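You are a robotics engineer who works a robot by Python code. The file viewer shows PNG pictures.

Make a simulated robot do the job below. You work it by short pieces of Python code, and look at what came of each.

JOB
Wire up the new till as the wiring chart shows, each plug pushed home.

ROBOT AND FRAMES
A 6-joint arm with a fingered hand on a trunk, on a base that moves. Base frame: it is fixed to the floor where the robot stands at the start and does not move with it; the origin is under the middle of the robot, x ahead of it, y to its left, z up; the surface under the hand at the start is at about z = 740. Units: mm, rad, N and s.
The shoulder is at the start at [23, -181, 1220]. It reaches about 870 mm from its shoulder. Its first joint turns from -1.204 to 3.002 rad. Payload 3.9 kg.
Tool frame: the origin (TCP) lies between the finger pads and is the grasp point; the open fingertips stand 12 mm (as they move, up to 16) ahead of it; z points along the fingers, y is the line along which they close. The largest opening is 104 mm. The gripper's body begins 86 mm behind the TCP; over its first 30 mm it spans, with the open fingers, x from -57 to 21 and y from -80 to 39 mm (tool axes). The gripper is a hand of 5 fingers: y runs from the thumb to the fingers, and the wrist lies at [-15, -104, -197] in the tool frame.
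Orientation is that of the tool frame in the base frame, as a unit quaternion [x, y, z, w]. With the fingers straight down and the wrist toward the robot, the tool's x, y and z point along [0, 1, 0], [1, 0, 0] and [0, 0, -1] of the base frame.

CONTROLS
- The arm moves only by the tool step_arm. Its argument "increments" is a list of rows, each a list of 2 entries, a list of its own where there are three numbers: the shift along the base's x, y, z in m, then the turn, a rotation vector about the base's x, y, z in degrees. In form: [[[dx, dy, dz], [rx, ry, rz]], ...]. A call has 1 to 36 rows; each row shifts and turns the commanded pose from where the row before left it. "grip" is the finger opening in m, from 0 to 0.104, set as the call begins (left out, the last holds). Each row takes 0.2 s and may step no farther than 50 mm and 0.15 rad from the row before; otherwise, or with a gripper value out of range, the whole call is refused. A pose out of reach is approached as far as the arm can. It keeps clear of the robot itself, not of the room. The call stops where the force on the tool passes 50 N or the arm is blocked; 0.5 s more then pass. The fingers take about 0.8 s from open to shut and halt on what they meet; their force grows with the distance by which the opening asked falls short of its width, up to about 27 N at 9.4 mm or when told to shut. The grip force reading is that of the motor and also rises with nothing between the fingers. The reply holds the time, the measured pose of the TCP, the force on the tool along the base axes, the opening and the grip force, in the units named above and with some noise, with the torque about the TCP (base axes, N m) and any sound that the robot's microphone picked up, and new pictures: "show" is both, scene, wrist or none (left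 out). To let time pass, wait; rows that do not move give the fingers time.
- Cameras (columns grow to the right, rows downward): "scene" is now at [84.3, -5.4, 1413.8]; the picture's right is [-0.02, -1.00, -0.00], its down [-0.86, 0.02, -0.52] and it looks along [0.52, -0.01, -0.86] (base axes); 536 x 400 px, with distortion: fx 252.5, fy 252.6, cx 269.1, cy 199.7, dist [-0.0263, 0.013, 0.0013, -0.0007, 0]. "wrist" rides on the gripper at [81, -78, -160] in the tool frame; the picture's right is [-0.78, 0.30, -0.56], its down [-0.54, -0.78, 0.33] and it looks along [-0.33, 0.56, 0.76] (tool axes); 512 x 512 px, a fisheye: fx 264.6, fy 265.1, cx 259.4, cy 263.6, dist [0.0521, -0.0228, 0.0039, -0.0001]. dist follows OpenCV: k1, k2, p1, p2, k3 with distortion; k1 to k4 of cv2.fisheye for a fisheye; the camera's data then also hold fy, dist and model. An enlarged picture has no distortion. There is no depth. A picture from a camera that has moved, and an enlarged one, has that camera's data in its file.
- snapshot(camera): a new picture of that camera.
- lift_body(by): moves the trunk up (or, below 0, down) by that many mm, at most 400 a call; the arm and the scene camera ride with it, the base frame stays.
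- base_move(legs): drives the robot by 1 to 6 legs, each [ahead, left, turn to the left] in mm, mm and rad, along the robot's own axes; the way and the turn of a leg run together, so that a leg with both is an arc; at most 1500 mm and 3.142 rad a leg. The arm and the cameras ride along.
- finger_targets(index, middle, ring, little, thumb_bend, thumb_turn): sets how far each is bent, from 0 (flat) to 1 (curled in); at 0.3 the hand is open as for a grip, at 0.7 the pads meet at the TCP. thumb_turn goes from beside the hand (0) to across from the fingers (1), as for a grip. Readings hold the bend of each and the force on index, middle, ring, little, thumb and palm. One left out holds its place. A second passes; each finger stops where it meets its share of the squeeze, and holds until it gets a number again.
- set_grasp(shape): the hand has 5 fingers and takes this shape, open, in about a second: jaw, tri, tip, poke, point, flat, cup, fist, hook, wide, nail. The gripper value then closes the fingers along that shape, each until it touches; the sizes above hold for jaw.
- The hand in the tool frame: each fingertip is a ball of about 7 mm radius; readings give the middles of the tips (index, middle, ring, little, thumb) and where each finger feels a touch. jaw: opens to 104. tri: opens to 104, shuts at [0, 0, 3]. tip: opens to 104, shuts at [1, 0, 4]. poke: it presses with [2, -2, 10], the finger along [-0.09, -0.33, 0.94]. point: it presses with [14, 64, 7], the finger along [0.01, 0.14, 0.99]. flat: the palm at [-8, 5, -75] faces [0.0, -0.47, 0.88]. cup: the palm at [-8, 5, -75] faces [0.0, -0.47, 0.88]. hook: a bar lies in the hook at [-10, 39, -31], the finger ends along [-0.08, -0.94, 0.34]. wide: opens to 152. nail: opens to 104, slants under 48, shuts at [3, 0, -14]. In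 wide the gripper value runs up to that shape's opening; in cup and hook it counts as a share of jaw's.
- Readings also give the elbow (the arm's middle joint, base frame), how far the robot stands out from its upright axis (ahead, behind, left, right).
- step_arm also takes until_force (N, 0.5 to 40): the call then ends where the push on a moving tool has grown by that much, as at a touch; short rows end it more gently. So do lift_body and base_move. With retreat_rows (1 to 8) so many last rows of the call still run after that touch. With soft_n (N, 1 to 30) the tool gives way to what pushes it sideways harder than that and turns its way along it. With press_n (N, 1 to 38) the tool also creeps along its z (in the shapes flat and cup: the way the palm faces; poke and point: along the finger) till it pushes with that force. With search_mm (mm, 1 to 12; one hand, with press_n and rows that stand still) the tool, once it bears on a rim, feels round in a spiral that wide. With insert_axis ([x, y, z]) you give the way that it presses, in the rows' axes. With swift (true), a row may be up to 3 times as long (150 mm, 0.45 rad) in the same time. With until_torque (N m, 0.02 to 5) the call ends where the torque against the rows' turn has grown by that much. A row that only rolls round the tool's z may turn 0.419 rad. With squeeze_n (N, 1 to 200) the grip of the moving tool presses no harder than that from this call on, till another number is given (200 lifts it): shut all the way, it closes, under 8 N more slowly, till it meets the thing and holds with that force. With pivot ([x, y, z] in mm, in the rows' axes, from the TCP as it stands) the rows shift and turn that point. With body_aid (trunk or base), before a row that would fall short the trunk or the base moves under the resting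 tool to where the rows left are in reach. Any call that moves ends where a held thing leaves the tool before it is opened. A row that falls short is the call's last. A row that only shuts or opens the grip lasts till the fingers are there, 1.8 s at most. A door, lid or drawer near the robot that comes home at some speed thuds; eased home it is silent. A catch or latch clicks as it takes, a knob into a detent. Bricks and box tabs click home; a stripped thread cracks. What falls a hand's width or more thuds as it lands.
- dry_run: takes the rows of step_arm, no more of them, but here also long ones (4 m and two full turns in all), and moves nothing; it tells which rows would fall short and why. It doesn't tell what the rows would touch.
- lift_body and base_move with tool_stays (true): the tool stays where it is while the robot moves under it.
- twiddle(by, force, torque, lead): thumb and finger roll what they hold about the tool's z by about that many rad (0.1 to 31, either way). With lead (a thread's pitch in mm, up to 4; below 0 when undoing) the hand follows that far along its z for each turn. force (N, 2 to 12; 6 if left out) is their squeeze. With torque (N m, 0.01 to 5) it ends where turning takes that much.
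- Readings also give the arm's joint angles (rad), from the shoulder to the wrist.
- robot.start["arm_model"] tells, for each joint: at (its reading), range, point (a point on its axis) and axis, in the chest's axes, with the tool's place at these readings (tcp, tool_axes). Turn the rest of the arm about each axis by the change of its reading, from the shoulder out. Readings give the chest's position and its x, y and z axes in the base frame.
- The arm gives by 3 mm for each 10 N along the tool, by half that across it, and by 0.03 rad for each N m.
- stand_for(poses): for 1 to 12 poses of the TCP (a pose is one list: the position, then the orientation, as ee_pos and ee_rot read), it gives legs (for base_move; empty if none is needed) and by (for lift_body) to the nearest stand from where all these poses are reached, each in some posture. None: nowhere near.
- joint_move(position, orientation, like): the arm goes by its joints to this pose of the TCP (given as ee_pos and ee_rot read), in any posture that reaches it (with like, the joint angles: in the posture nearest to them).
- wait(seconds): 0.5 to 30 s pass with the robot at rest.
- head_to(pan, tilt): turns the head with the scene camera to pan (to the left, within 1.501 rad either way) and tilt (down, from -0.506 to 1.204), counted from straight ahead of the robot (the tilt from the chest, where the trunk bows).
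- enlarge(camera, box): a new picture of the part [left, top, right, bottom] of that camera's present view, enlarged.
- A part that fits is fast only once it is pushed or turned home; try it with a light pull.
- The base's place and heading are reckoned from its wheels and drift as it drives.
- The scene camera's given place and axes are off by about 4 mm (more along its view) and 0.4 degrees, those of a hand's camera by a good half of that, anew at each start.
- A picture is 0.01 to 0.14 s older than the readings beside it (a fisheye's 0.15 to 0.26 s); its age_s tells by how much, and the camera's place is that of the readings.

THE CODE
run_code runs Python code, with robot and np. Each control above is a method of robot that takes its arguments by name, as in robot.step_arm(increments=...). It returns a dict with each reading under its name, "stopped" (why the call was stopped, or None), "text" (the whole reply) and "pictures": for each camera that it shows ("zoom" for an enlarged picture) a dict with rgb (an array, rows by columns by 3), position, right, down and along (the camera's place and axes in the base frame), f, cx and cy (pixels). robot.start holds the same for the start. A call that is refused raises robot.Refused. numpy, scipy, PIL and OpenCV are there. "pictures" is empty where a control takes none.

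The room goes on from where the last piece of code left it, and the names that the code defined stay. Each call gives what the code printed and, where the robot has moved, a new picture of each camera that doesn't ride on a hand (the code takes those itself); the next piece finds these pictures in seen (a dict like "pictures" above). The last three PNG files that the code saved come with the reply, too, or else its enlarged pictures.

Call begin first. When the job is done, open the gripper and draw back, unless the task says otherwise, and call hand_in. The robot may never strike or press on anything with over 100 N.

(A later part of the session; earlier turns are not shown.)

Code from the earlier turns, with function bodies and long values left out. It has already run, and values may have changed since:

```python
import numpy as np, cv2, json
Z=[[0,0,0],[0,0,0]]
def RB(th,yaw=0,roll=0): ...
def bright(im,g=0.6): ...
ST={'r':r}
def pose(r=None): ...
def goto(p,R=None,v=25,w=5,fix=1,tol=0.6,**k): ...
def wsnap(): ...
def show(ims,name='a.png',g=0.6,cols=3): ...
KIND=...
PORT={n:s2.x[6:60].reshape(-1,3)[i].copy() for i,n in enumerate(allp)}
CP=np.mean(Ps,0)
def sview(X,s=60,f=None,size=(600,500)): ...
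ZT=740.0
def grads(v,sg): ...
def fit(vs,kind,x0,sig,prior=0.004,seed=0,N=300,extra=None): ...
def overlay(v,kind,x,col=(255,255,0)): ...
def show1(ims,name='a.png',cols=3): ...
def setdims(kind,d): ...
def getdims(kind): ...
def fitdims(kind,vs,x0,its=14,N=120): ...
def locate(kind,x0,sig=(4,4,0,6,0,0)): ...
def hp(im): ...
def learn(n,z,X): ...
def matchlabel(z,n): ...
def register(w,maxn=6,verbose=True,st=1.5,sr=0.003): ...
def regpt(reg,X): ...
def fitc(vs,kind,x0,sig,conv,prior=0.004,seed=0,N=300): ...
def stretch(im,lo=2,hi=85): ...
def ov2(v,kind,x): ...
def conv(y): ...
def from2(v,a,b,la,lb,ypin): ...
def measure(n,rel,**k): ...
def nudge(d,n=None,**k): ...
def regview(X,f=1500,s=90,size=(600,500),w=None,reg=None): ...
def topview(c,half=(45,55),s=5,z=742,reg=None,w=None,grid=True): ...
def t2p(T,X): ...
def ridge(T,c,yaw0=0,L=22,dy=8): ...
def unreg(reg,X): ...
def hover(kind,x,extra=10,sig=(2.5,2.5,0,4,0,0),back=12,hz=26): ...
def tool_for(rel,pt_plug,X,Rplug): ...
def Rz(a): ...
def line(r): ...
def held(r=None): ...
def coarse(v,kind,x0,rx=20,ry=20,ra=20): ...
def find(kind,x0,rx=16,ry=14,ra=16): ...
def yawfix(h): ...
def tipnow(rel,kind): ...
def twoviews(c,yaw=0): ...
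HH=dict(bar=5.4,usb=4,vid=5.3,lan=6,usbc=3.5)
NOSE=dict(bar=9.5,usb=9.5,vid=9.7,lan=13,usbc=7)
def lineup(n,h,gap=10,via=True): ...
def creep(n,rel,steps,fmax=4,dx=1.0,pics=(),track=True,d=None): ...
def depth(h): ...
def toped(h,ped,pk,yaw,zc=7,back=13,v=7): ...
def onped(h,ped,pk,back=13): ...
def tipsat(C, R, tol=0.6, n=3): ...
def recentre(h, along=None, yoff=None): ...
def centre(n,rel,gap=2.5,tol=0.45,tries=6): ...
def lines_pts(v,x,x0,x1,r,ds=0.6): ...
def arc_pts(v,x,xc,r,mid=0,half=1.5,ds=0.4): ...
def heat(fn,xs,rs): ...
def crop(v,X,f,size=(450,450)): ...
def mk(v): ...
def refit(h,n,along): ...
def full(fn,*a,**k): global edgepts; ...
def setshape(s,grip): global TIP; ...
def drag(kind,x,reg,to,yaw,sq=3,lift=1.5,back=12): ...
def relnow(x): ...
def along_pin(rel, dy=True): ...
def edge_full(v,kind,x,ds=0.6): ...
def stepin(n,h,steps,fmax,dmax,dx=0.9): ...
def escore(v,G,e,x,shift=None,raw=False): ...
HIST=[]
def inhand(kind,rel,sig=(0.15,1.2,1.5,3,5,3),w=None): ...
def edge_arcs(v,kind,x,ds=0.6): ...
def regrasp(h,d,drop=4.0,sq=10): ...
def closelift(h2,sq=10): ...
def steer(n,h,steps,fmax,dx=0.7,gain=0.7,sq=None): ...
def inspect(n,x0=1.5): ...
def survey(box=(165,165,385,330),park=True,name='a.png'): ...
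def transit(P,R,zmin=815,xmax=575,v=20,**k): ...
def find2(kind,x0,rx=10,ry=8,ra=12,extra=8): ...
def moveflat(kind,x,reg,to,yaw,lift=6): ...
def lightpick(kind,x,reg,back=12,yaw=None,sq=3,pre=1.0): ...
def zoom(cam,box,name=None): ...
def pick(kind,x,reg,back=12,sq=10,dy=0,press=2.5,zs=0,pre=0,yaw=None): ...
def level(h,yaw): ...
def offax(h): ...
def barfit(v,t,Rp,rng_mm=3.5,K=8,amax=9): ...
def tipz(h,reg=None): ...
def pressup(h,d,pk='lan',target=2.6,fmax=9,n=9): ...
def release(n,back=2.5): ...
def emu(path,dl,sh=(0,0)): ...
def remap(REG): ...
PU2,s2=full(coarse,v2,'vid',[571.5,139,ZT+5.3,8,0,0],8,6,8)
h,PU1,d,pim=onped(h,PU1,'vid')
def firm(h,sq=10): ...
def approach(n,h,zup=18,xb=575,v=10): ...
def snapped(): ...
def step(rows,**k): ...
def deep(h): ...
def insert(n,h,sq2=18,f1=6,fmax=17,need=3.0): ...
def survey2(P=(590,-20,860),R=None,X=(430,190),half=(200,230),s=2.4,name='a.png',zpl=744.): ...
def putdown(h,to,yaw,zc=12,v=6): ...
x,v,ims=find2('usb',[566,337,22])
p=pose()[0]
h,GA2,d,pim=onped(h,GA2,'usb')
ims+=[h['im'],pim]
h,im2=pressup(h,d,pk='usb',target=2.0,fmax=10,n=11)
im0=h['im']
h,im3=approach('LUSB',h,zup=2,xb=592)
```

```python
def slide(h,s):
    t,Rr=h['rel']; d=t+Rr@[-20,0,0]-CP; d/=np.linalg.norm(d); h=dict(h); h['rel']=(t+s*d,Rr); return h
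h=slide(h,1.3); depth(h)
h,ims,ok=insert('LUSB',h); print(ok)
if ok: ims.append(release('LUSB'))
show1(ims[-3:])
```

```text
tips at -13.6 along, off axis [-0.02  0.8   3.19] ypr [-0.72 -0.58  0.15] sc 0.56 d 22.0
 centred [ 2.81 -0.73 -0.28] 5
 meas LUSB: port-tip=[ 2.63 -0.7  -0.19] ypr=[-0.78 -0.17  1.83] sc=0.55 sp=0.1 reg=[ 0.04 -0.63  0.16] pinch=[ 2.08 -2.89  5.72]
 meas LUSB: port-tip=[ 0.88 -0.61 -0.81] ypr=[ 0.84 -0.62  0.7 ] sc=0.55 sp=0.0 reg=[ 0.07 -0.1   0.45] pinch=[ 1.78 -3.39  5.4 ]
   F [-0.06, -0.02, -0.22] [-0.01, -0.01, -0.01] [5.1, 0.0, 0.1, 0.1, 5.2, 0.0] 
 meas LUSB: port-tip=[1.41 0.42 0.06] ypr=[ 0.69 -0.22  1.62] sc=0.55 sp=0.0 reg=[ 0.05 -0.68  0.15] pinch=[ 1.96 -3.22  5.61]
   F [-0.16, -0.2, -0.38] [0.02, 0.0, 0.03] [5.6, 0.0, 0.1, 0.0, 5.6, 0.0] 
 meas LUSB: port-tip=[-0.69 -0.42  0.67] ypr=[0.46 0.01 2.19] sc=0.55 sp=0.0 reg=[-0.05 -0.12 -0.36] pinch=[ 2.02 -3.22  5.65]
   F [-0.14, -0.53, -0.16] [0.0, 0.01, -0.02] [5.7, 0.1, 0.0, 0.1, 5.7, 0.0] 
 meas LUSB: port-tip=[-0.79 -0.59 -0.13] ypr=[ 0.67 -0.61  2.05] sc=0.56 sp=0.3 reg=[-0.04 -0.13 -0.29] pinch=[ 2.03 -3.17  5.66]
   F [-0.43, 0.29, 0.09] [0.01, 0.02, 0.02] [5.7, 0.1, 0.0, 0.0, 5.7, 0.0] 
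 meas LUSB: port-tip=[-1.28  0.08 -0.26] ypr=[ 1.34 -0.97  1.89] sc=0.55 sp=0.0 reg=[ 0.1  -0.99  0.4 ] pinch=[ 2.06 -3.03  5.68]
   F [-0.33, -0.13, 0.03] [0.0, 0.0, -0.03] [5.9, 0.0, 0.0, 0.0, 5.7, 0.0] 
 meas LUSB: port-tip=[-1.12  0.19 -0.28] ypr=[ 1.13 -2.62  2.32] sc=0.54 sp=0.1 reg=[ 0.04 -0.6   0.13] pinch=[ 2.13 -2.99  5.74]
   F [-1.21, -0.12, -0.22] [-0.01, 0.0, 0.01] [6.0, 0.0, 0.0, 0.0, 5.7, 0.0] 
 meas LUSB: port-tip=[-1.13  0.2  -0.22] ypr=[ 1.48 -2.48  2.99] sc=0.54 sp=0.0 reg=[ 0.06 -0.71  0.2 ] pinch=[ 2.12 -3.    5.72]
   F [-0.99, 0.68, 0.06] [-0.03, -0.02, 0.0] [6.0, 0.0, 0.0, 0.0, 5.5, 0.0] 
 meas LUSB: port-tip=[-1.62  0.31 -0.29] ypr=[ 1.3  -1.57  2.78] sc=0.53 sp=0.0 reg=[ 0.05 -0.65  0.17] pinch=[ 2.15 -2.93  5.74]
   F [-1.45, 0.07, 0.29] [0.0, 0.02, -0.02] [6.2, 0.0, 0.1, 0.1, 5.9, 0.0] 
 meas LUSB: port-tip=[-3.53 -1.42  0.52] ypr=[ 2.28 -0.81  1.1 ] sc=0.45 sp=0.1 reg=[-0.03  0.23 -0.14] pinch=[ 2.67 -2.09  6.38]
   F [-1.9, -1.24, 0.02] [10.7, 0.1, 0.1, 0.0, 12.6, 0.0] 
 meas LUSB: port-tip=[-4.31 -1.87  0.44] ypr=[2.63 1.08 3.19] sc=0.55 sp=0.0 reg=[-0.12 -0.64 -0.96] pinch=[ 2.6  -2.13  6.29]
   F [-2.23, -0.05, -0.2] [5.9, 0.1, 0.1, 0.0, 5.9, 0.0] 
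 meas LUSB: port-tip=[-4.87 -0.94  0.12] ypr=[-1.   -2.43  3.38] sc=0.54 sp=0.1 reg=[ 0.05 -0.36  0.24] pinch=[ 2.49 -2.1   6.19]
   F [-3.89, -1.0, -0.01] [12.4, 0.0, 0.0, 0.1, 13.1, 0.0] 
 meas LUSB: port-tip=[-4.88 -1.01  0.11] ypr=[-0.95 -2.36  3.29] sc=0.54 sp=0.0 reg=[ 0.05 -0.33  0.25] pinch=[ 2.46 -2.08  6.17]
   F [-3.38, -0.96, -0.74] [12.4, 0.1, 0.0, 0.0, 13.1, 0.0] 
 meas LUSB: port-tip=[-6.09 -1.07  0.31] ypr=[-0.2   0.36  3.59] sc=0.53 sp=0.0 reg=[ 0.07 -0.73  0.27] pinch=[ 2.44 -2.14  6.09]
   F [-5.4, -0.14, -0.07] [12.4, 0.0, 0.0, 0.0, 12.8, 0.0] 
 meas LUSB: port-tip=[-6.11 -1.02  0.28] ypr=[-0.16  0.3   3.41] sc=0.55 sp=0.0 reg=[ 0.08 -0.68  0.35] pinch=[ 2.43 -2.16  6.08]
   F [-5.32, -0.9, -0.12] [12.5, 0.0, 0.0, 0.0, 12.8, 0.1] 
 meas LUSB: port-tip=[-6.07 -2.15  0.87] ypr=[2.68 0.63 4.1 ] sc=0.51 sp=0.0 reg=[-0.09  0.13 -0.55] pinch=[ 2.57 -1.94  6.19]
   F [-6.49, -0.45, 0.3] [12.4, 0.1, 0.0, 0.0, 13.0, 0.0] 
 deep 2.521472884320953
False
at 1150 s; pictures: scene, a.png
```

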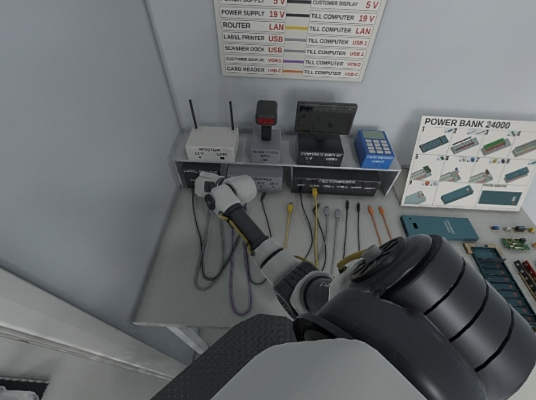

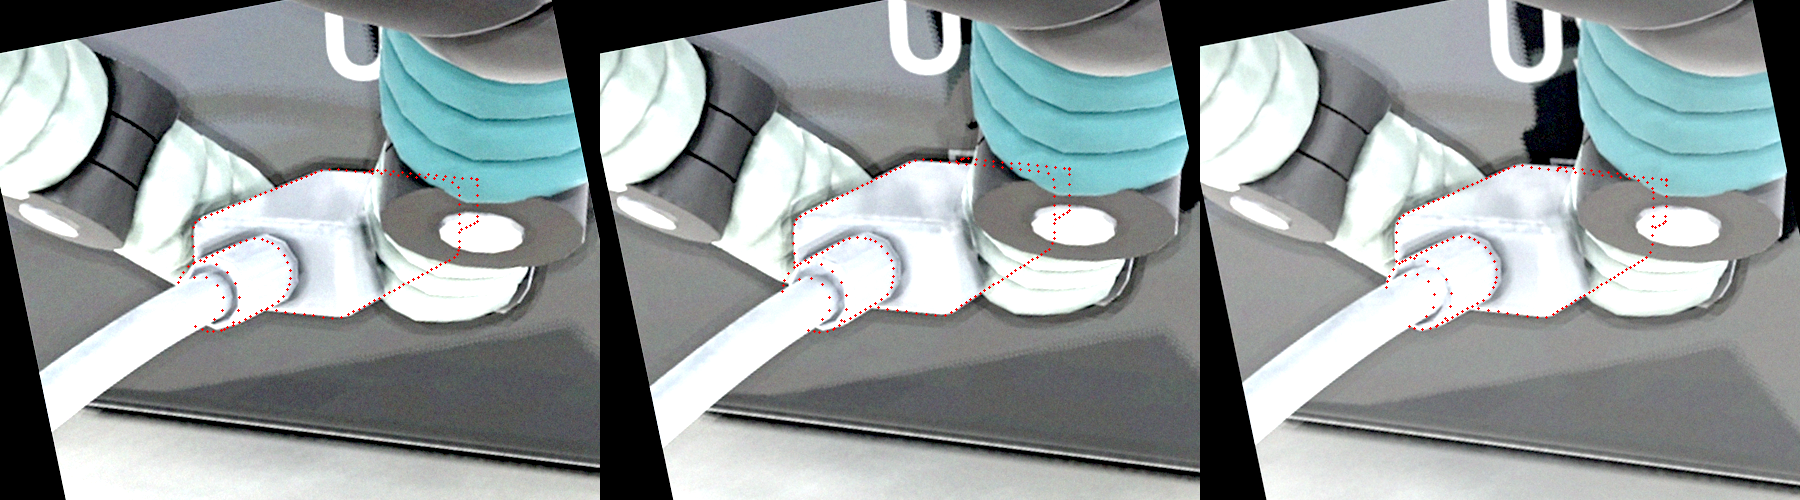

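```python
h,ims=steer('LUSB',h,12,17,dx=0.9,sq=20,gain=0.5); ok=snapped() or 'snap' in ST['r']['text']; print(ok)
if ok: ims.append(release('LUSB'))
show1(ims[-3:])
```

```text
meas LUSB: port-tip=[-6.11 -1.04  0.04] ypr=[ 3.12 -2.56  0.98] sc=0.52 sp=0.0 reg=[-0.1  -0.55 -0.81] pinch=[ 2.49 -2.93  6.06]
   F [-7.37, -2.41, -0.1] [18.3, 0.0, 0.1, 0.1, 20.3, 0.0] 
 meas LUSB: port-tip=[-8.34 -1.28  0.56] ypr=[ 2.55 -1.18  1.05] sc=0.52 sp=0.0 reg=[ 0.02 -0.29  0.08] pinch=[ 2.57 -2.89  6.12]
   F [-8.5, -3.76, -0.28] [18.0, 0.0, 0.1, 0.0, 21.0, 0.0] 
 meas LUSB: port-tip=[-7.06 -1.21  0.33] ypr=[ 0.49 -0.78  2.43] sc=0.53 sp=0.0 reg=[0.03 0.59 0.33] pinch=[ 3.08 -2.78  6.58]
   F [-10.01, -4.02, -0.08] [17.9, 0.0, 0.0, 0.0, 21.6, 0.0] 
 meas LUSB: port-tip=[-7.03 -1.21  0.26] ypr=[ 0.44 -0.78  2.51] sc=0.54 sp=0.0 reg=[0.03 0.65 0.35] pinch=[ 3.1  -2.82  6.54]
   F [-9.69, -3.77, 0.05] [17.8, 0.0, 0.1, 0.0, 21.7, 0.0] 
 meas LUSB: port-tip=[-9.04 -1.34  0.75] ypr=[-2.93 -0.79  5.05] sc=0.50 sp=0.0 reg=[0.16 0.16 1.08] pinch=[ 3.38 -1.82  6.82]
   F [-10.74, -3.54, 0.55] [20.2, 0.1, 0.0, 0.0, 23.8, 0.0] 
 meas LUSB: port-tip=[-9.2  -1.54  0.57] ypr=[-3.06 -0.96  5.29] sc=0.50 sp=0.6 reg=[0.15 0.13 1.01] pinch=[ 3.18 -1.43  6.67]
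   F [-11.79, -3.21, 0.17] [20.5, 0.0, 0.0, 0.0, 23.9, 0.1] 
 meas LUSB: port-tip=[-8.19 -1.3   0.65] ypr=[-2.93  0.72  4.04] sc=0.52 sp=0.0 reg=[ 0.14 -0.33  0.76] pinch=[ 3.27 -1.5   6.74]
   F [-12.69, -3.13, 0.37] [20.7, 0.0, 0.1, 0.0, 24.2, 0.0] 
   >> heard: snap
 meas LUSB: port-tip=[-13.06  -0.89   0.72] ypr=[-1.09  0.8   1.9 ] sc=0.55 sp=0.0 reg=[-0.07 -0.42 -0.49] pinch=[ 2.75 -1.91  6.16]
   F [-9.12, -2.38, -0.64] [20.9, 0.1, 0.0, 0.0, 22.9, 0.0] ['heard: snap']
True
 home F [-9.55, -2.47, -0.17]
 seated LUSB gap [-0.37  0.02 -0.33] [ 1.43  1.46 -0.31] 0.65
at 1165 s; pictures: scene, a.png
```

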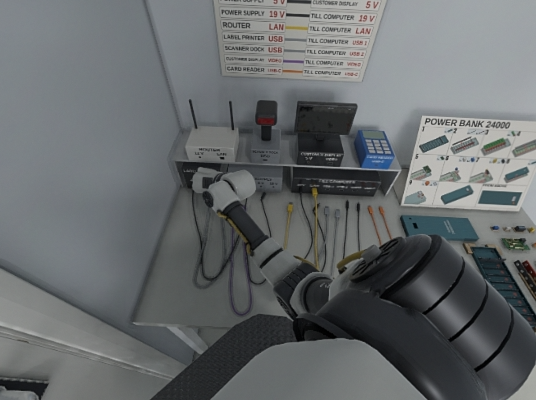

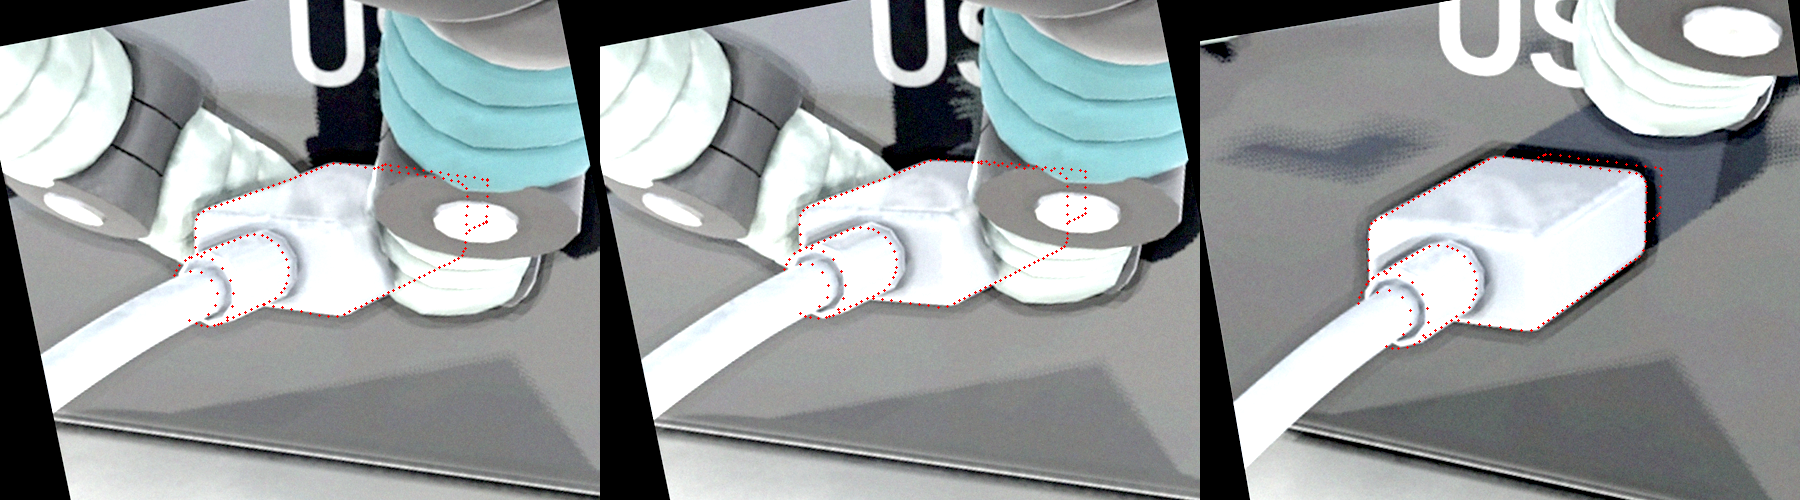

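```python
goto([580,230,815],RB(35),fix=0); goto([545,185,815],RB(12,0),fix=0); ST['r']=robot.wait(seconds=0.5); v1=regview([560,155,748],f=1100,s=150)
goto([560,150,790],RB(45,-28),fix=0); ST['r']=robot.wait(seconds=0.5); v2=regview([560,155,748],f=1100,s=150)
PU1,s1=fit([v1,v2],'vid',PU1,[2,2,0,4,0,0]); PU2,s2=fit([v1,v2],'vid',PU2,[2,2,0,4,0,0]); print(PU1,s1,PU2,s2)
goto([560,150,790],RB(45,25),fix=0); ST['r']=robot.wait(seconds=0.5); v3=regview([560,155,748],f=1100,s=150)
show1([ov2(v1,'vid',PU1),ov2(v2,'vid',PU2),stretch(v3['rgb'])])
```

```text
[566.66 170.14 745.3    4.79   0.     0.  ] 0.42192200716826417 [571.97 138.55 745.3    7.22  -0.    -0.  ] 0.42610871417780855
at 1174 s; pictures: scene, a.png
```

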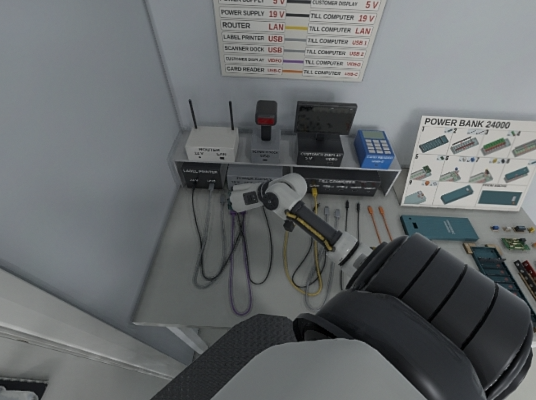

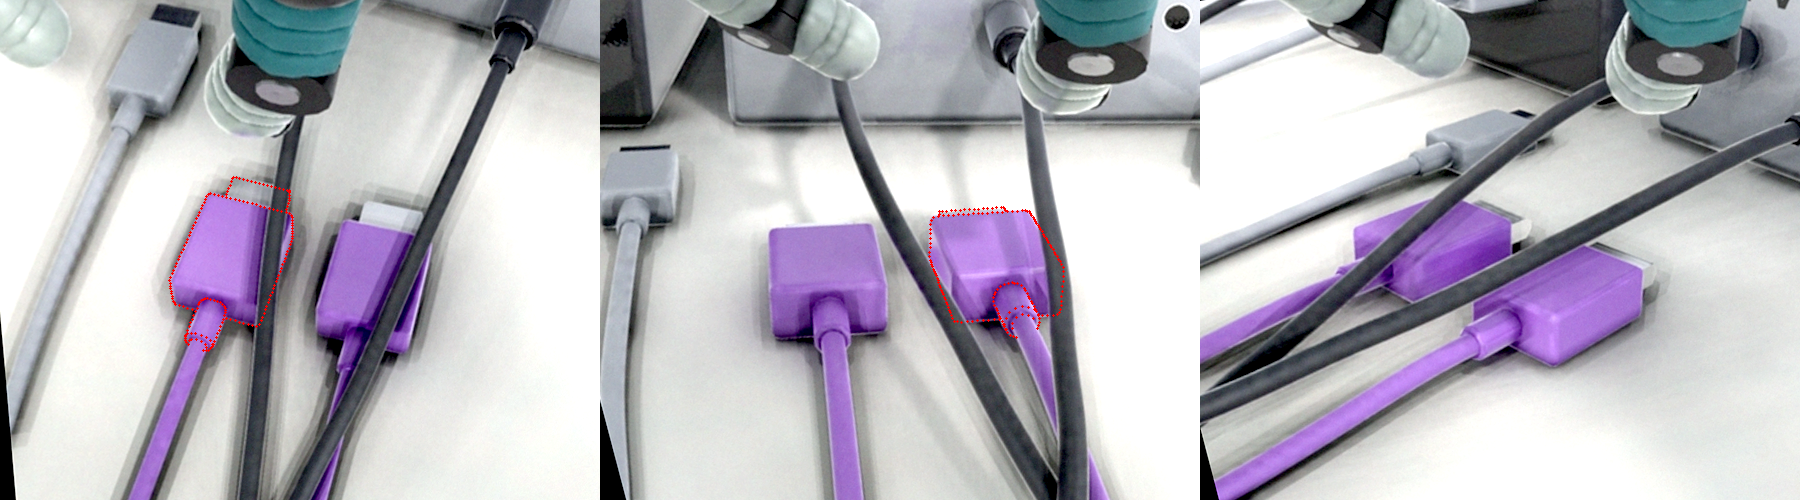

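```python
def pinheight(h,pk):
    # the plug rests on the pedestal: slide the fit along the ray to the known height
    reg=register(h['w'],verbose=False,maxn=4); c=regpt(reg,h['t']+h['R']@[-13,0,0]); d=c-h['v']['position']; d/=np.linalg.norm(d); s=(ZT+2*HH[pk]+HH[h['kind']]-0.1-c[2])/d[2]
    print(' pinheight s',round(s,2)); return slide(h,float(np.clip(s,-1.5,1.5))*0.7)
goto([570,100,800],RB(35,-15),fix=0)
x,v,ims=find2('bar',[634,65,-22]); show1(ims)
h=lightpick('bar',x,v['reg'],back=12.5,sq=3,pre=2.0,yaw=x[3]*0.7); ims+=[h['im']]; show1(ims)
YE=np.array([586.6,-23.5,746,-6,0,0]); goto(pose()[0]+[-15,0,3],None,v=5,fix=0)
toped(h,YE,'lan',-15,zc=4,v=5); assert held()
h,YE,d,pim=onped(h,YE,'lan'); ims+=[h['im'],pim]; show1(ims)
assert h['sc']>0.4 and np.abs(d[:2]).max()<8
h,im2=pressup(h,d,pk='lan'); ims+=im2[-1:]; h=pinheight(h,'lan'); h=firm(h); show1(ims+[h['im']])
```

```text
find [637.81  67.43 745.4  -18.93   0.    -0.  ] 0.52 [1.17 0.13 0.27]
 find2 [637.6   67.35 745.59 -18.4   -0.     0.  ] 0.53
 down z 750.6 F [-0.84, 0.09, 5.26] shut z 748.4 6.1 [4.6, 0.0, 0.0, 0.0, 3.4, 0.1] [-0.2, 0.22, 4.11] 
 tips at -12.3 along, off axis [0.18 0.23 4.93] ypr [-19.53   1.08  -0.04] sc 0.47 d 22.1
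 held True [572.1, -19.9, 767.5]
 tips at -12.4 along, off axis [0.44 1.42 4.99] ypr [-13.71   0.98  -0.3 ] sc 0.52 d 20.3
 ped [584.74 -22.43 746.    -0.36  -0.     0.  ] 0.57 to go [-2.09  2.15 -6.35]
  press F [0.09, -0.06, 2.74] ff 3.3,3.5 off 3.8 abs 4.3 d 21.1 ypr [-13.16   0.4   -0.37] sc 0.51
  press F [-0.2, -0.19, 4.07] ff 3.3,4.2 off 3.5 abs 4.0 d 21.1 ypr [-12.71   0.46  -0.21] sc 0.51
  press F [-0.14, 0.28, 2.71] ff 2.9,2.5 off 1.2 abs 2.0 d 20.8 ypr [-10.48   0.45  -0.24] sc 0.52
 pinheight s 4.93
 tips at -13.3 along, off axis [0.14 0.61 1.41] ypr [-11.43   0.54  -0.31] sc 0.55 d 18.8
  ff [4.8, 0.0, 0.0, 0.1, 4.8, 0.0]
at 1203 s; pictures: scene, a.png
```

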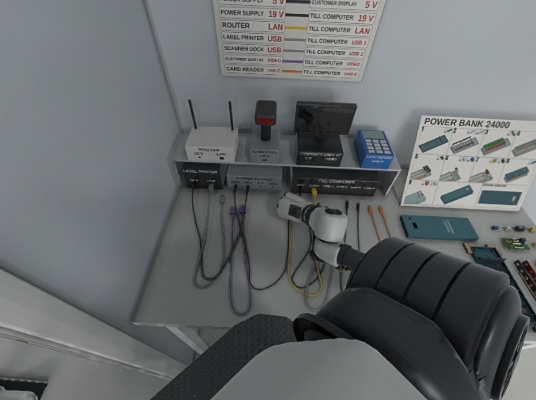

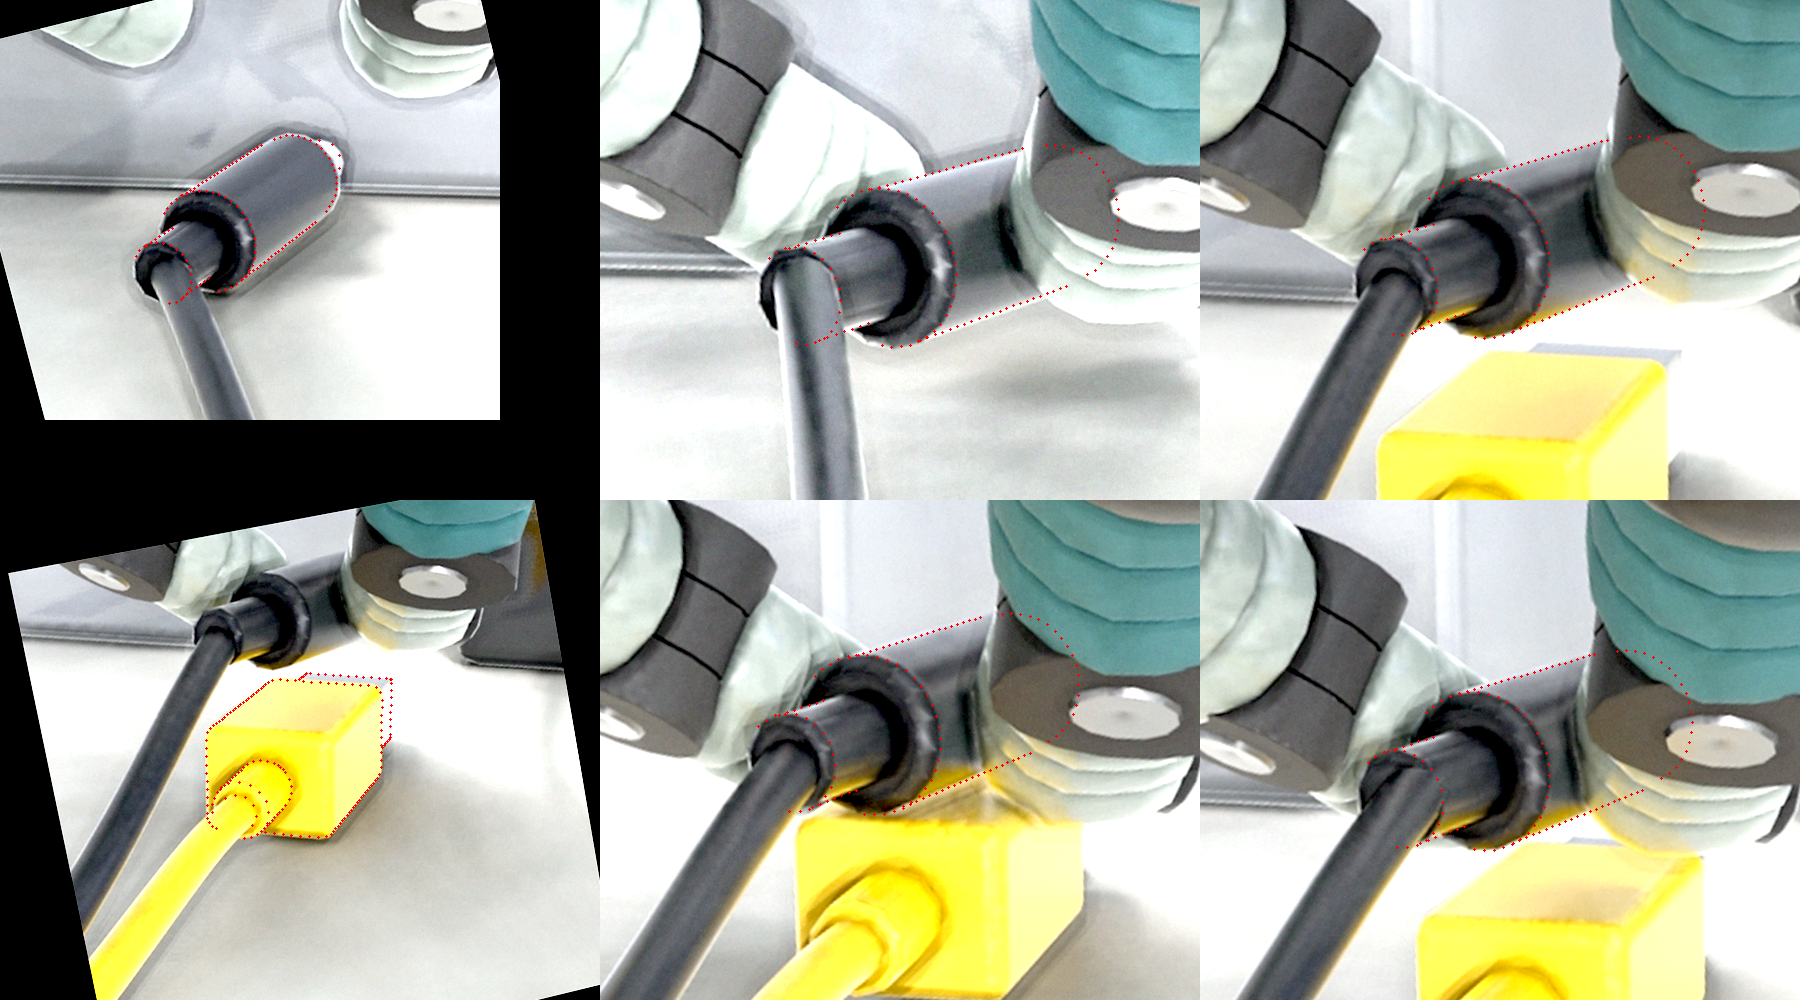

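```python
ims=[]
def chk(h):
    ST['r']=robot.wait(seconds=0.5); assert held(),'lost'; h=inhand(h['kind'],h['rel']); depth(h); print('   F',ST['r']['mean force'],ST['r']['finger forces'][0],ST['r']['ee_pos']); ims.append(h['im']); return h
goto([570,-20,792],None,v=8,fix=0); goto([570,120,795],RB(50,0,4),v=12,w=3,fix=0); h=chk(h)
goto([575,274,797],None,v=12,fix=0); h=chk(h); show1(ims)
goto([575,274,830],None,v=8,fix=0); h=chk(h); show1(ims)
```

```text
tips at -13.3 along, off axis [0.05 0.71 1.24] ypr [-0.3   2.05  0.01] sc 0.46 d 18.8
   F [0.01, -0.17, -0.22] 4.8 [568.9, 120.5, 794.4]
 tips at -13.3 along, off axis [0.03 0.81 1.14] ypr [0.07 1.46 0.1 ] sc 0.45 d 18.8
   F [0.0, -0.24, -0.23] 4.7 [575.1, 273.1, 797.9]
 tips at -13.2 along, off axis [0.   0.7  1.05] ypr [0.67 0.65 0.06] sc 0.46 d 18.8
   F [-0.08, -0.14, 0.08] 4.8 [575.8, 273.9, 828.4]
at 1213 s; pictures: scene, a.png
```

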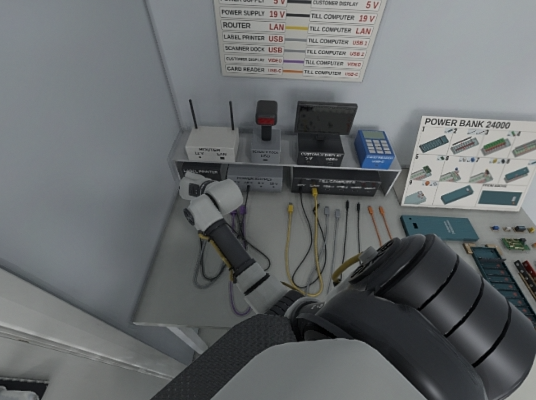

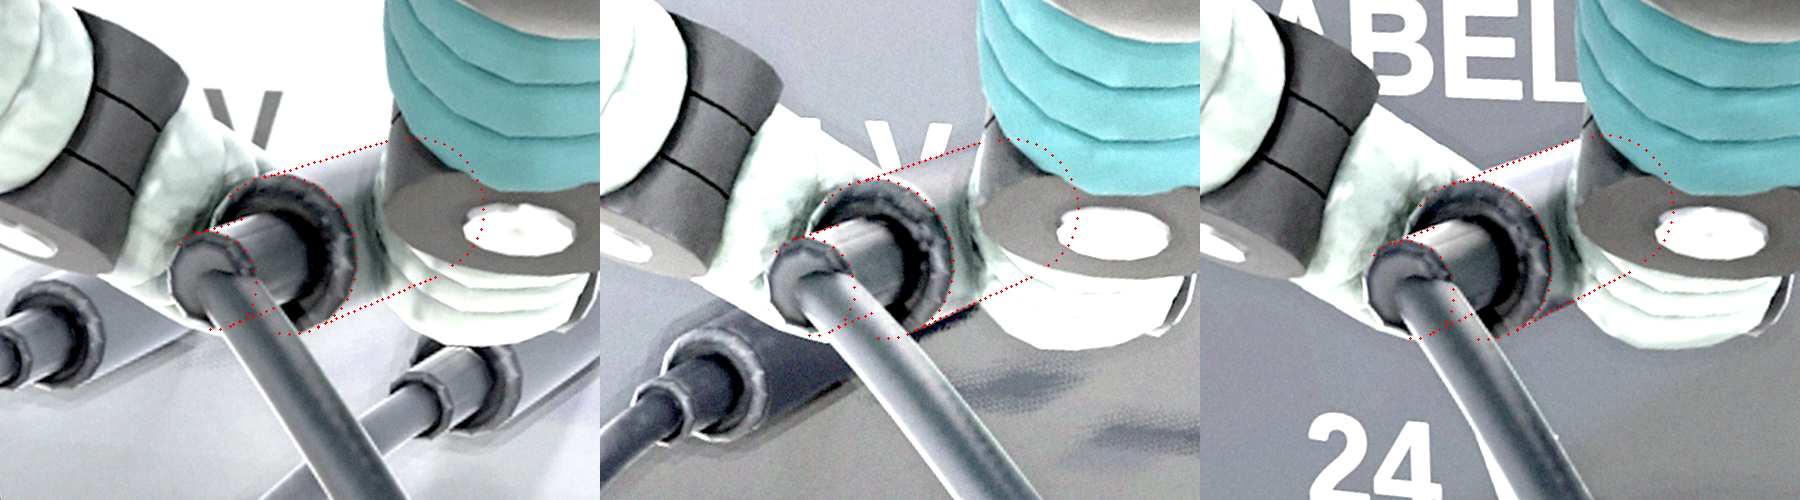

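```python
ims=[]; goto([580,276,868],None,v=8,fix=0); h=chk(h); goto([585,276,897],None,v=8,fix=0); h=chk(h)
h=lineup('R12',h,gap=10); depth(h); ims.append(h['im'])
if np.abs(h['x'][3:5]).max()>1.5: h=lineup('R12',h,gap=8); depth(h); ims.append(h['im'])
w=wsnap(); register(w); show1(ims[-2:]+[bright(w['rgb'])])
```

```text
tips at -13.2 along, off axis [0.01 0.72 1.06] ypr [0.41 0.63 0.1 ] sc 0.5 d 18.8
   F [0.18, 0.09, -0.23] 4.7 [582.2, 276.3, 868.0]
 tips at -13.2 along, off axis [0.02 0.82 1.19] ypr [0.19 1.01 0.11] sc 0.51 d 18.8
   F [0.15, -0.37, -0.26] 4.8 [583.4, 276.4, 895.9]
[614.6, 277.2, 896.6] None [-0.01, 0.02, 0.01] 3.9 4.2 [4.8, 0.0, 0.0, 0.0, 4.8, 0.1] [1.7, 7.3, 4.5] [-1.1, -11.5, 2.8] [[0.9, 2.5, 4.1], None, None, None, [-1.7, -6.5, 2.9]] None
 meas R12: port-tip=[ 9.26  1.93 -2.57] ypr=[-0.42  0.2   0.15] sc=0.49 sp=0.2 reg=[-1.43 -0.63 -0.35] pinch=[ 1.1  -3.03  4.63]
 tips at -13.3 along, off axis [0.01 0.85 1.3 ] ypr [-0.42  0.2   0.15] sc 0.49 d 18.8
 reg RLAN:0.17 RLAN*:0.18 P12*:0.01 L24*:0.01 [ 0.04  0.01 -0.04] [-1.43 -0.63 -0.35]
at 1218 s; pictures: scene, a.png
```

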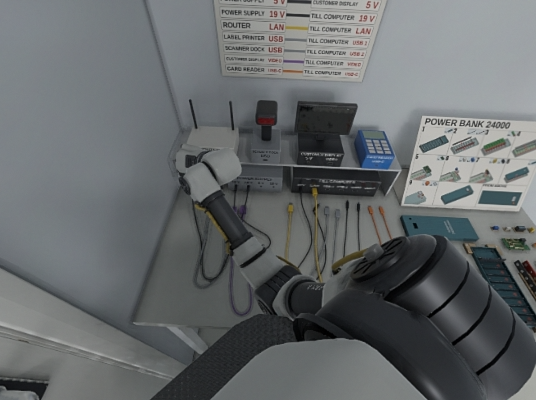

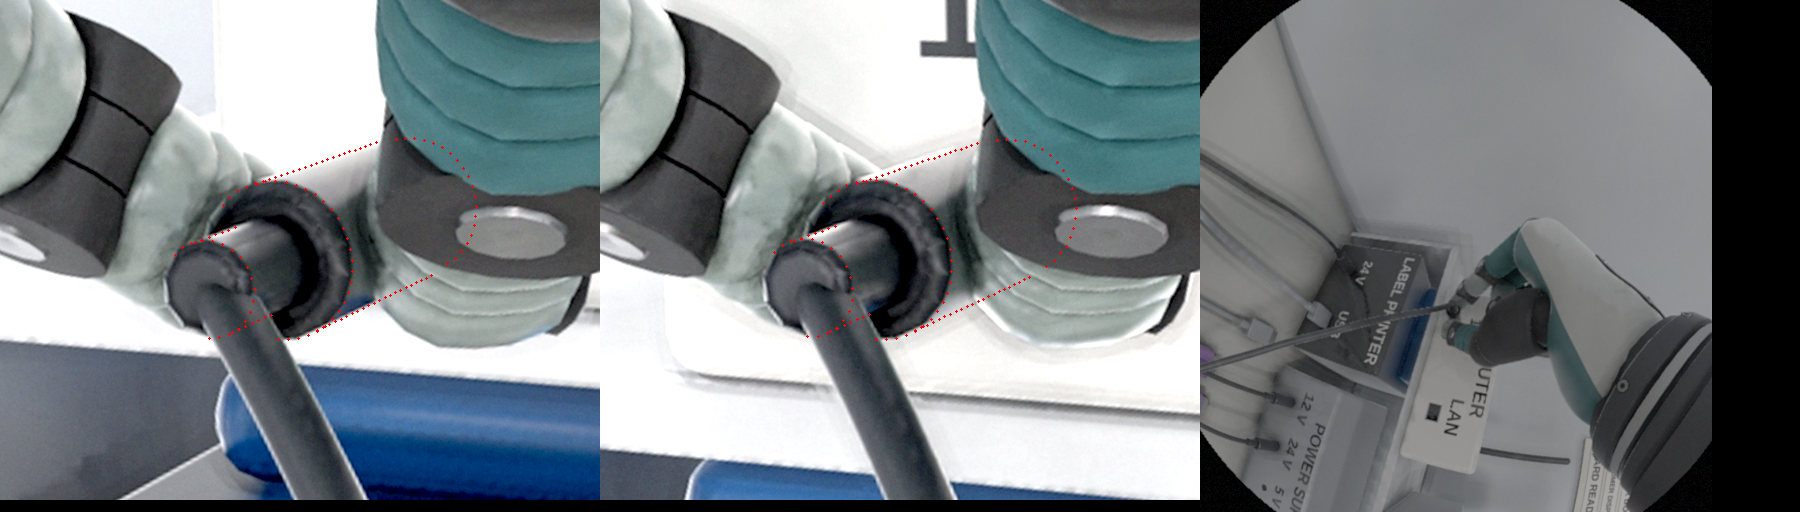

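```python
def steer(n,h,steps,fmax,dx=0.7,gain=0.7,sq=None,kf=None,pb=-0.5):
    ims=[]; kf=(0.3 if sq else 0.1) if kf is None else kf; gain=gain*(0.4 if sq else 1)*(1 if h['kind']=='bar' else 0.7)
    for i in range(steps):
        f=np.array(ST['r']['fingertips']); L=NOSE[h['kind']]-(h['rel'][1].T@((f[0]+f[4])/2-h['rel'][0]))[0]-1.5
        e=np.array([0,L*np.radians(h['x'][3]+0.4),-L*np.radians(h['x'][4]-pb)]); F=np.array(ST['r'].get('mean force') or [0,0,0])*[0,1,1]
        k={} if sq is None else dict(grip=0,squeeze_n=sq)
        r=nudge(np.clip(e*gain+kf*F,-0.8,0.8)+[dx,0,0],**k)
        h=measure(n,h['rel']); r=ST['r']; F=r['mean force']
        if 'snap' in r['text'].split('head pan')[1]: ST['snap']=True
        print('   F',F,r['finger forces'][0],r['finger forces'][4],'off',round(offax(h),1)); ims.append(h['im'])
        if -F[0]>fmax or not held() or snapped(): break
    return h,ims
_meas0=measure
def measure(n,rel,**k):
    ST['r']=robot.wait(seconds=0.5); kind=KIND[n]
    h=inhand(kind,rel,**k); reg=register(h['w'],verbose=False)
    h['tip']=regpt(reg,h['t']+h['R']@[NOSE[kind],0,0]); h['err']=PORT[n]-h['tip']; h['reg']=reg
    print(f" {n}: err={h['err'].round(1)} ypr={h['x'][3:].round(1)} sc={h['sc']:.2f} deep={deep(h):.1f}",end='')
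    return h
def insert(n,h,sq2=18,f1=6,fmax=17,need=3.0):
    ST['snap']=False; ims=[]
    centre(n,h['rel'],gap=1.8,tol=0.35); h=measure(n,h['rel']); print()
    if np.abs(h['err'][1:]).max()>0.7: centre(n,h['rel'],gap=1.5,tol=0.35); h=measure(n,h['rel']); print()
    ims.append(h['im'])
    h,im=stepin(n,h,8,1.5,2.5,dx=0.7); ims.append(im[-1])
    if not held(): return h,ims,False
    h,im=steer(n,h,12,f1,dx=0.7); ims.append(im[-1]); dp=np.median([deep(a) for a in HIST[-3:]]); print(' deep',dp)
    if not held() or dp<need or np.abs(h['x'][3:5]).max()>5: return h,ims,False
    if not snapped(): h,im=steer(n,h,13,fmax,dx=0.9,sq=sq2); ims.append(im[-1])
    return h,ims,snapped()
h,ims,ok=insert('R12',h); print(ok)
if ok: ims.append(release('R12'))
show1(ims[-3:])
```

```text
centred [ 1.73 -0.28  0.13] 1
 R12: err=[ 1.8 -0.5 -0.5] ypr=[ 0.1 -0.7  0.2] sc=0.50 deep=-2.3
 R12: err=[ 1.8 -0.5 -0.5] ypr=[ 0.2 -0.7  0.2] sc=0.50 deep=-2.3   F [-0.08, -0.35, -0.4] [-0.01, 0.01, 0.0] [4.8, 0.0, 0.1, 0.0, 4.8, 0.1] 
 R12: err=[ 0.7 -0.1 -0.6] ypr=[-1.  -2.6  0.2] sc=0.50 deep=-0.3   F [-0.13, -0.61, -0.16] [-0.02, 0.03, 0.02] [4.7, 0.1, 0.0, 0.0, 5.0, 0.0] 
 R12: err=[ 0.2  0.3 -0.6] ypr=[-0.8 -3.6  0.1] sc=0.49 deep=0.9   F [-1.54, -0.31, -0.27] [0.0, -0.02, -0.02] [4.9, 0.0, 0.1, 0.0, 5.2, 0.0] 
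 R12: err=[-0.4  0.3 -0.7] ypr=[-0.7 -2.9  0.1] sc=0.50 deep=1.5   F [-1.94, -0.5, 0.05] 5.2 5.3 off 1.2
 R12: err=[-1.   0.3 -0.8] ypr=[-0.9 -1.3  0.1] sc=0.50 deep=2.1   F [-2.03, -0.21, -0.56] 5.9 5.8 off 1.4
 R12: err=[-1.8  0.3  0. ] ypr=[-0.5  1.1  0.2] sc=0.51 deep=2.3   F [-2.56, 0.18, -0.7] 10.0 9.9 off 1.5
 R12: err=[-1.7  0.6 -0.1] ypr=[-1.8  1.   0.1] sc=0.49 deep=2.9   F [-3.28, 0.3, -0.61] 10.1 10.2 off 1.2
 R12: err=[-2.4  0.4 -0. ] ypr=[-1.8 -0.8  0.2] sc=0.51 deep=3.2   F [-4.39, 0.32, -0.71] 10.4 10.4 off 1.3
 R12: err=[-3.2  0.4  0.1] ypr=[-1.9 -2.4  0.2] sc=0.51 deep=3.9   F [-5.13, -0.24, -0.65] 10.4 10.6 off 1.3
 R12: err=[-4.  -0.  -0.5] ypr=[ 3.5 -3.3 -0.1] sc=0.50 deep=4.4   F [-4.82, -0.38, 0.26] 10.0 9.9 off 1.2
 R12: err=[-4.6  0.  -0.7] ypr=[ 1.3 -1.5  0.1] sc=0.52 deep=5.2   F [-5.83, -0.95, 0.3] 10.1 10.8 off 1.3
 R12: err=[-4.8 -0.3 -0.5] ypr=[ 0.9 -1.9  0.1] sc=0.53 deep=4.8   F [-5.39, -0.48, -0.24] 10.5 10.8 off 0.9
 R12: err=[-5.2 -0.2 -0.6] ypr=[-0.1 -1.1  0.1] sc=0.51 deep=5.3   F [-6.27, 0.07, -0.19] 10.9 11.0 off 1.0
 deep 5.157688086071953
 R12: err=[-5.6  0.  -0.5] ypr=[-0.2  0.   0.1] sc=0.47 deep=6.1   F [-7.95, 0.64, -0.76] 18.7 18.1 off 1.6
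 R12: err=[-5.6 -0.3 -0.4] ypr=[ 0.1 -0.7  0.1] sc=0.48 deep=5.3   F [-8.16, 0.3, -0.62] 18.8 18.2 off 1.8
 R12: err=[-6.  -0.2 -0.4] ypr=[-0.7 -2.2  0.2] sc=0.51 deep=6.0   F [-9.68, 0.14, -1.07] 18.9 18.5 off 1.9
 R12: err=[-6.5 -0.5 -0.3] ypr=[-0.8 -2.7  0.1] sc=0.50 deep=5.8   F [-11.04, -0.05, -0.52] 20.0 19.9 off 2.3
 R12: err=[-6.9 -0.2  0.3] ypr=[-1.4 -1.   0.2] sc=0.50 deep=6.2   F [-12.31, 0.11, -0.85] 19.8 19.8 off 2.5
   >> heard: snap
 R12: err=[-9.7  0.2  0.2] ypr=[-1.2  0.3  0.1] sc=0.51 deep=9.8   F [-9.1, -1.32, -0.74] 18.7 19.8 off 2.6
True
 home F [-9.28, -0.68, -0.58]
 seated R12 gap [-1.05  0.14 -0.15] [-0.02 -1.42  0.  ] 0.67
at 1248 s; pictures: scene, a.png
```

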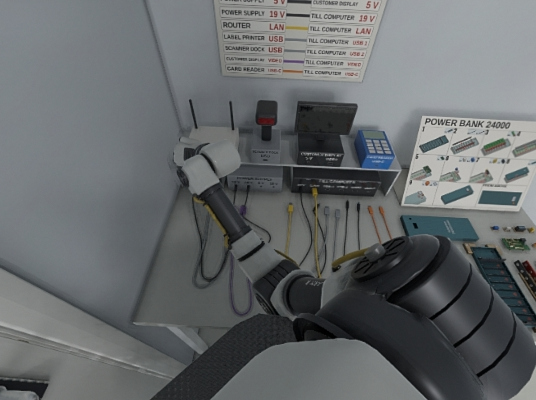

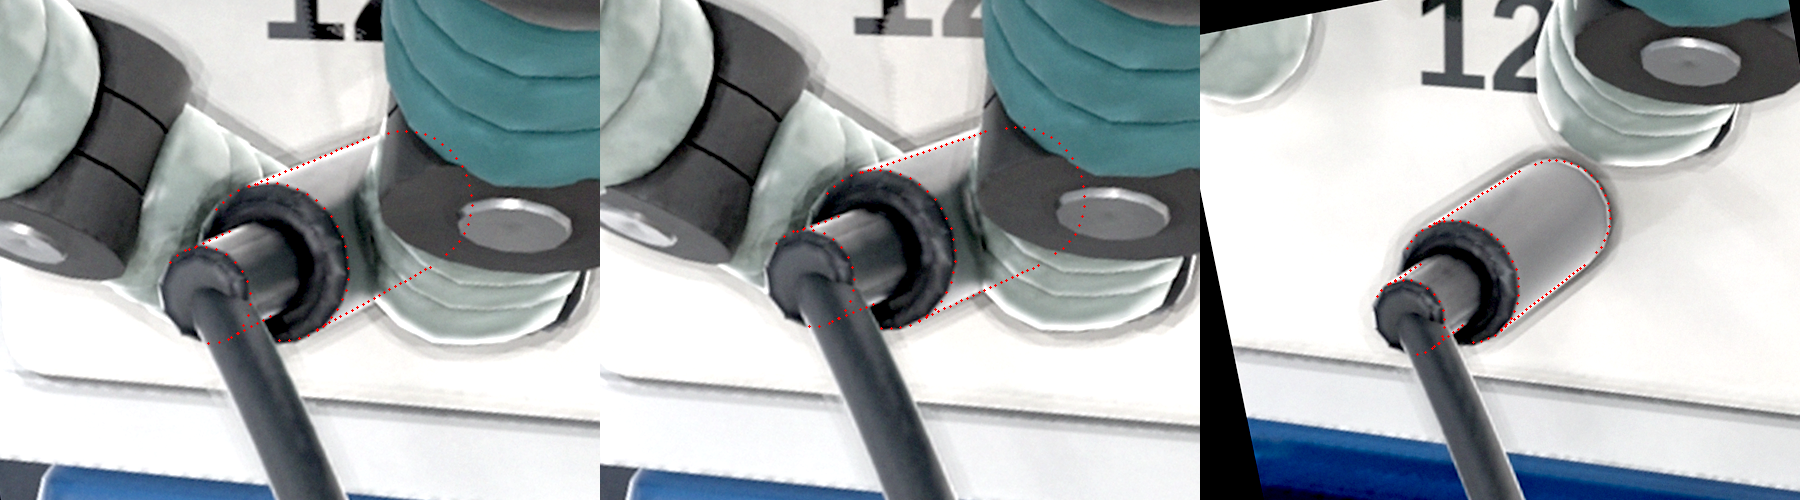

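```python
goto([585,272,925],None,fix=0); goto([585,120,925],None,fix=0); survey2(P=(590,-20,880),X=(430,160),half=(230,230),s=2.3)
```

```text
at 1252 s; pictures: scene, a.png
```

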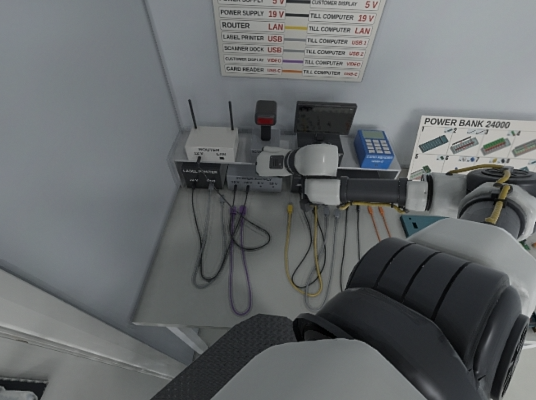

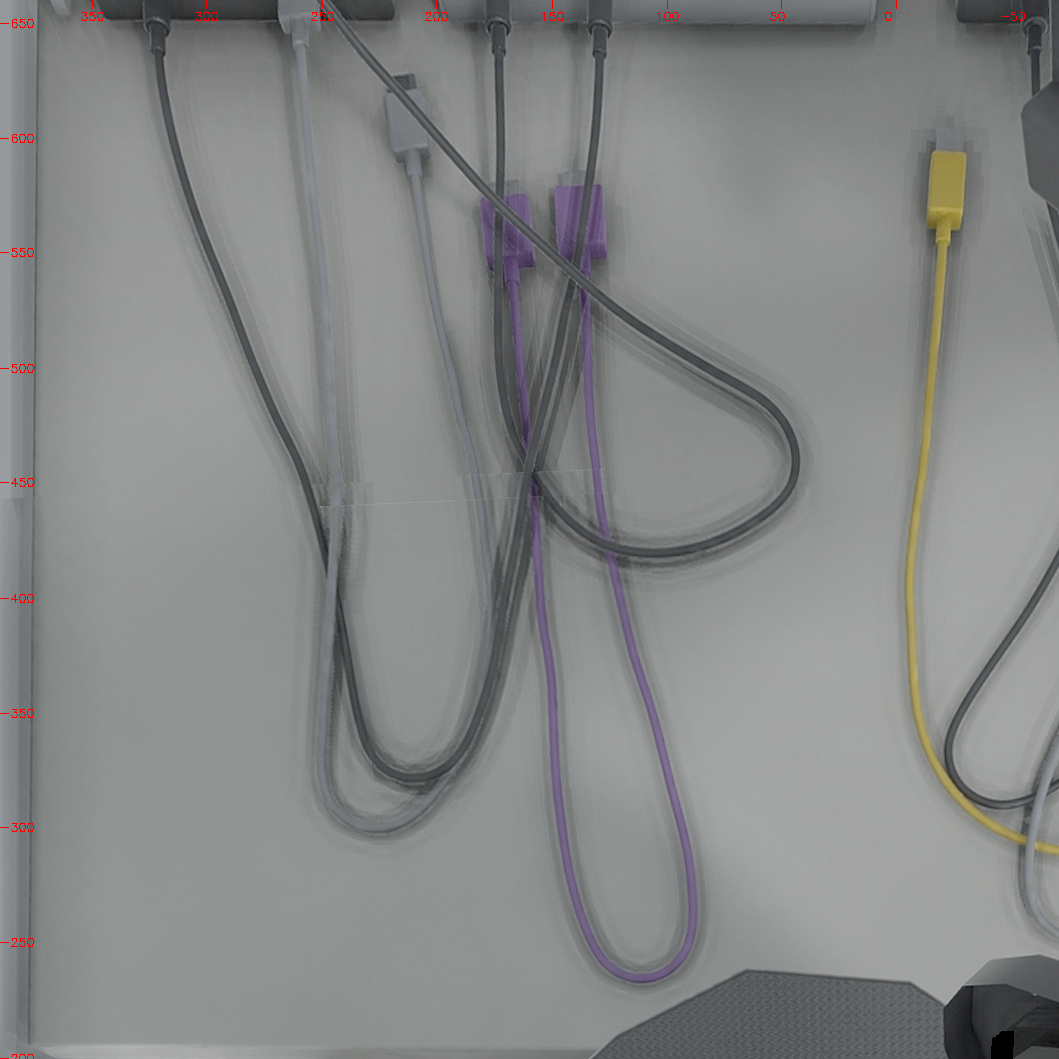

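```python
goto([575,60,850],RB(18,0,-12),fix=0); ST['r']=robot.set_grasp(shape='poke'); print(ST['r']['fingertips'],ST['r']['bend'])
goto([570,120,825],RB(18,0,-12),fix=0); ST['r']=robot.wait(seconds=0.5); w1=wsnap(); v1=regview([555,160,755],f=900,s=190); print(ST['r']['joint angles'])
z=sview([560,150,790],s=70); show([v1,w1,z])
```

```text
[[1.9, 4.2, 4.3], [-9.3, -2.6, -44.0], [-25.1, -7.7, -50.1], [-37.4, -9.1, -58.6], [9.2, -0.3, -36.3]] [0.7, 0.9, 0.92, 0.94, 1.0, 0.95]
[0.274, 0.445, 0.0, 1.806, 0.569, -1.499, -0.826]
at 1257 s; pictures: scene, a.png
```

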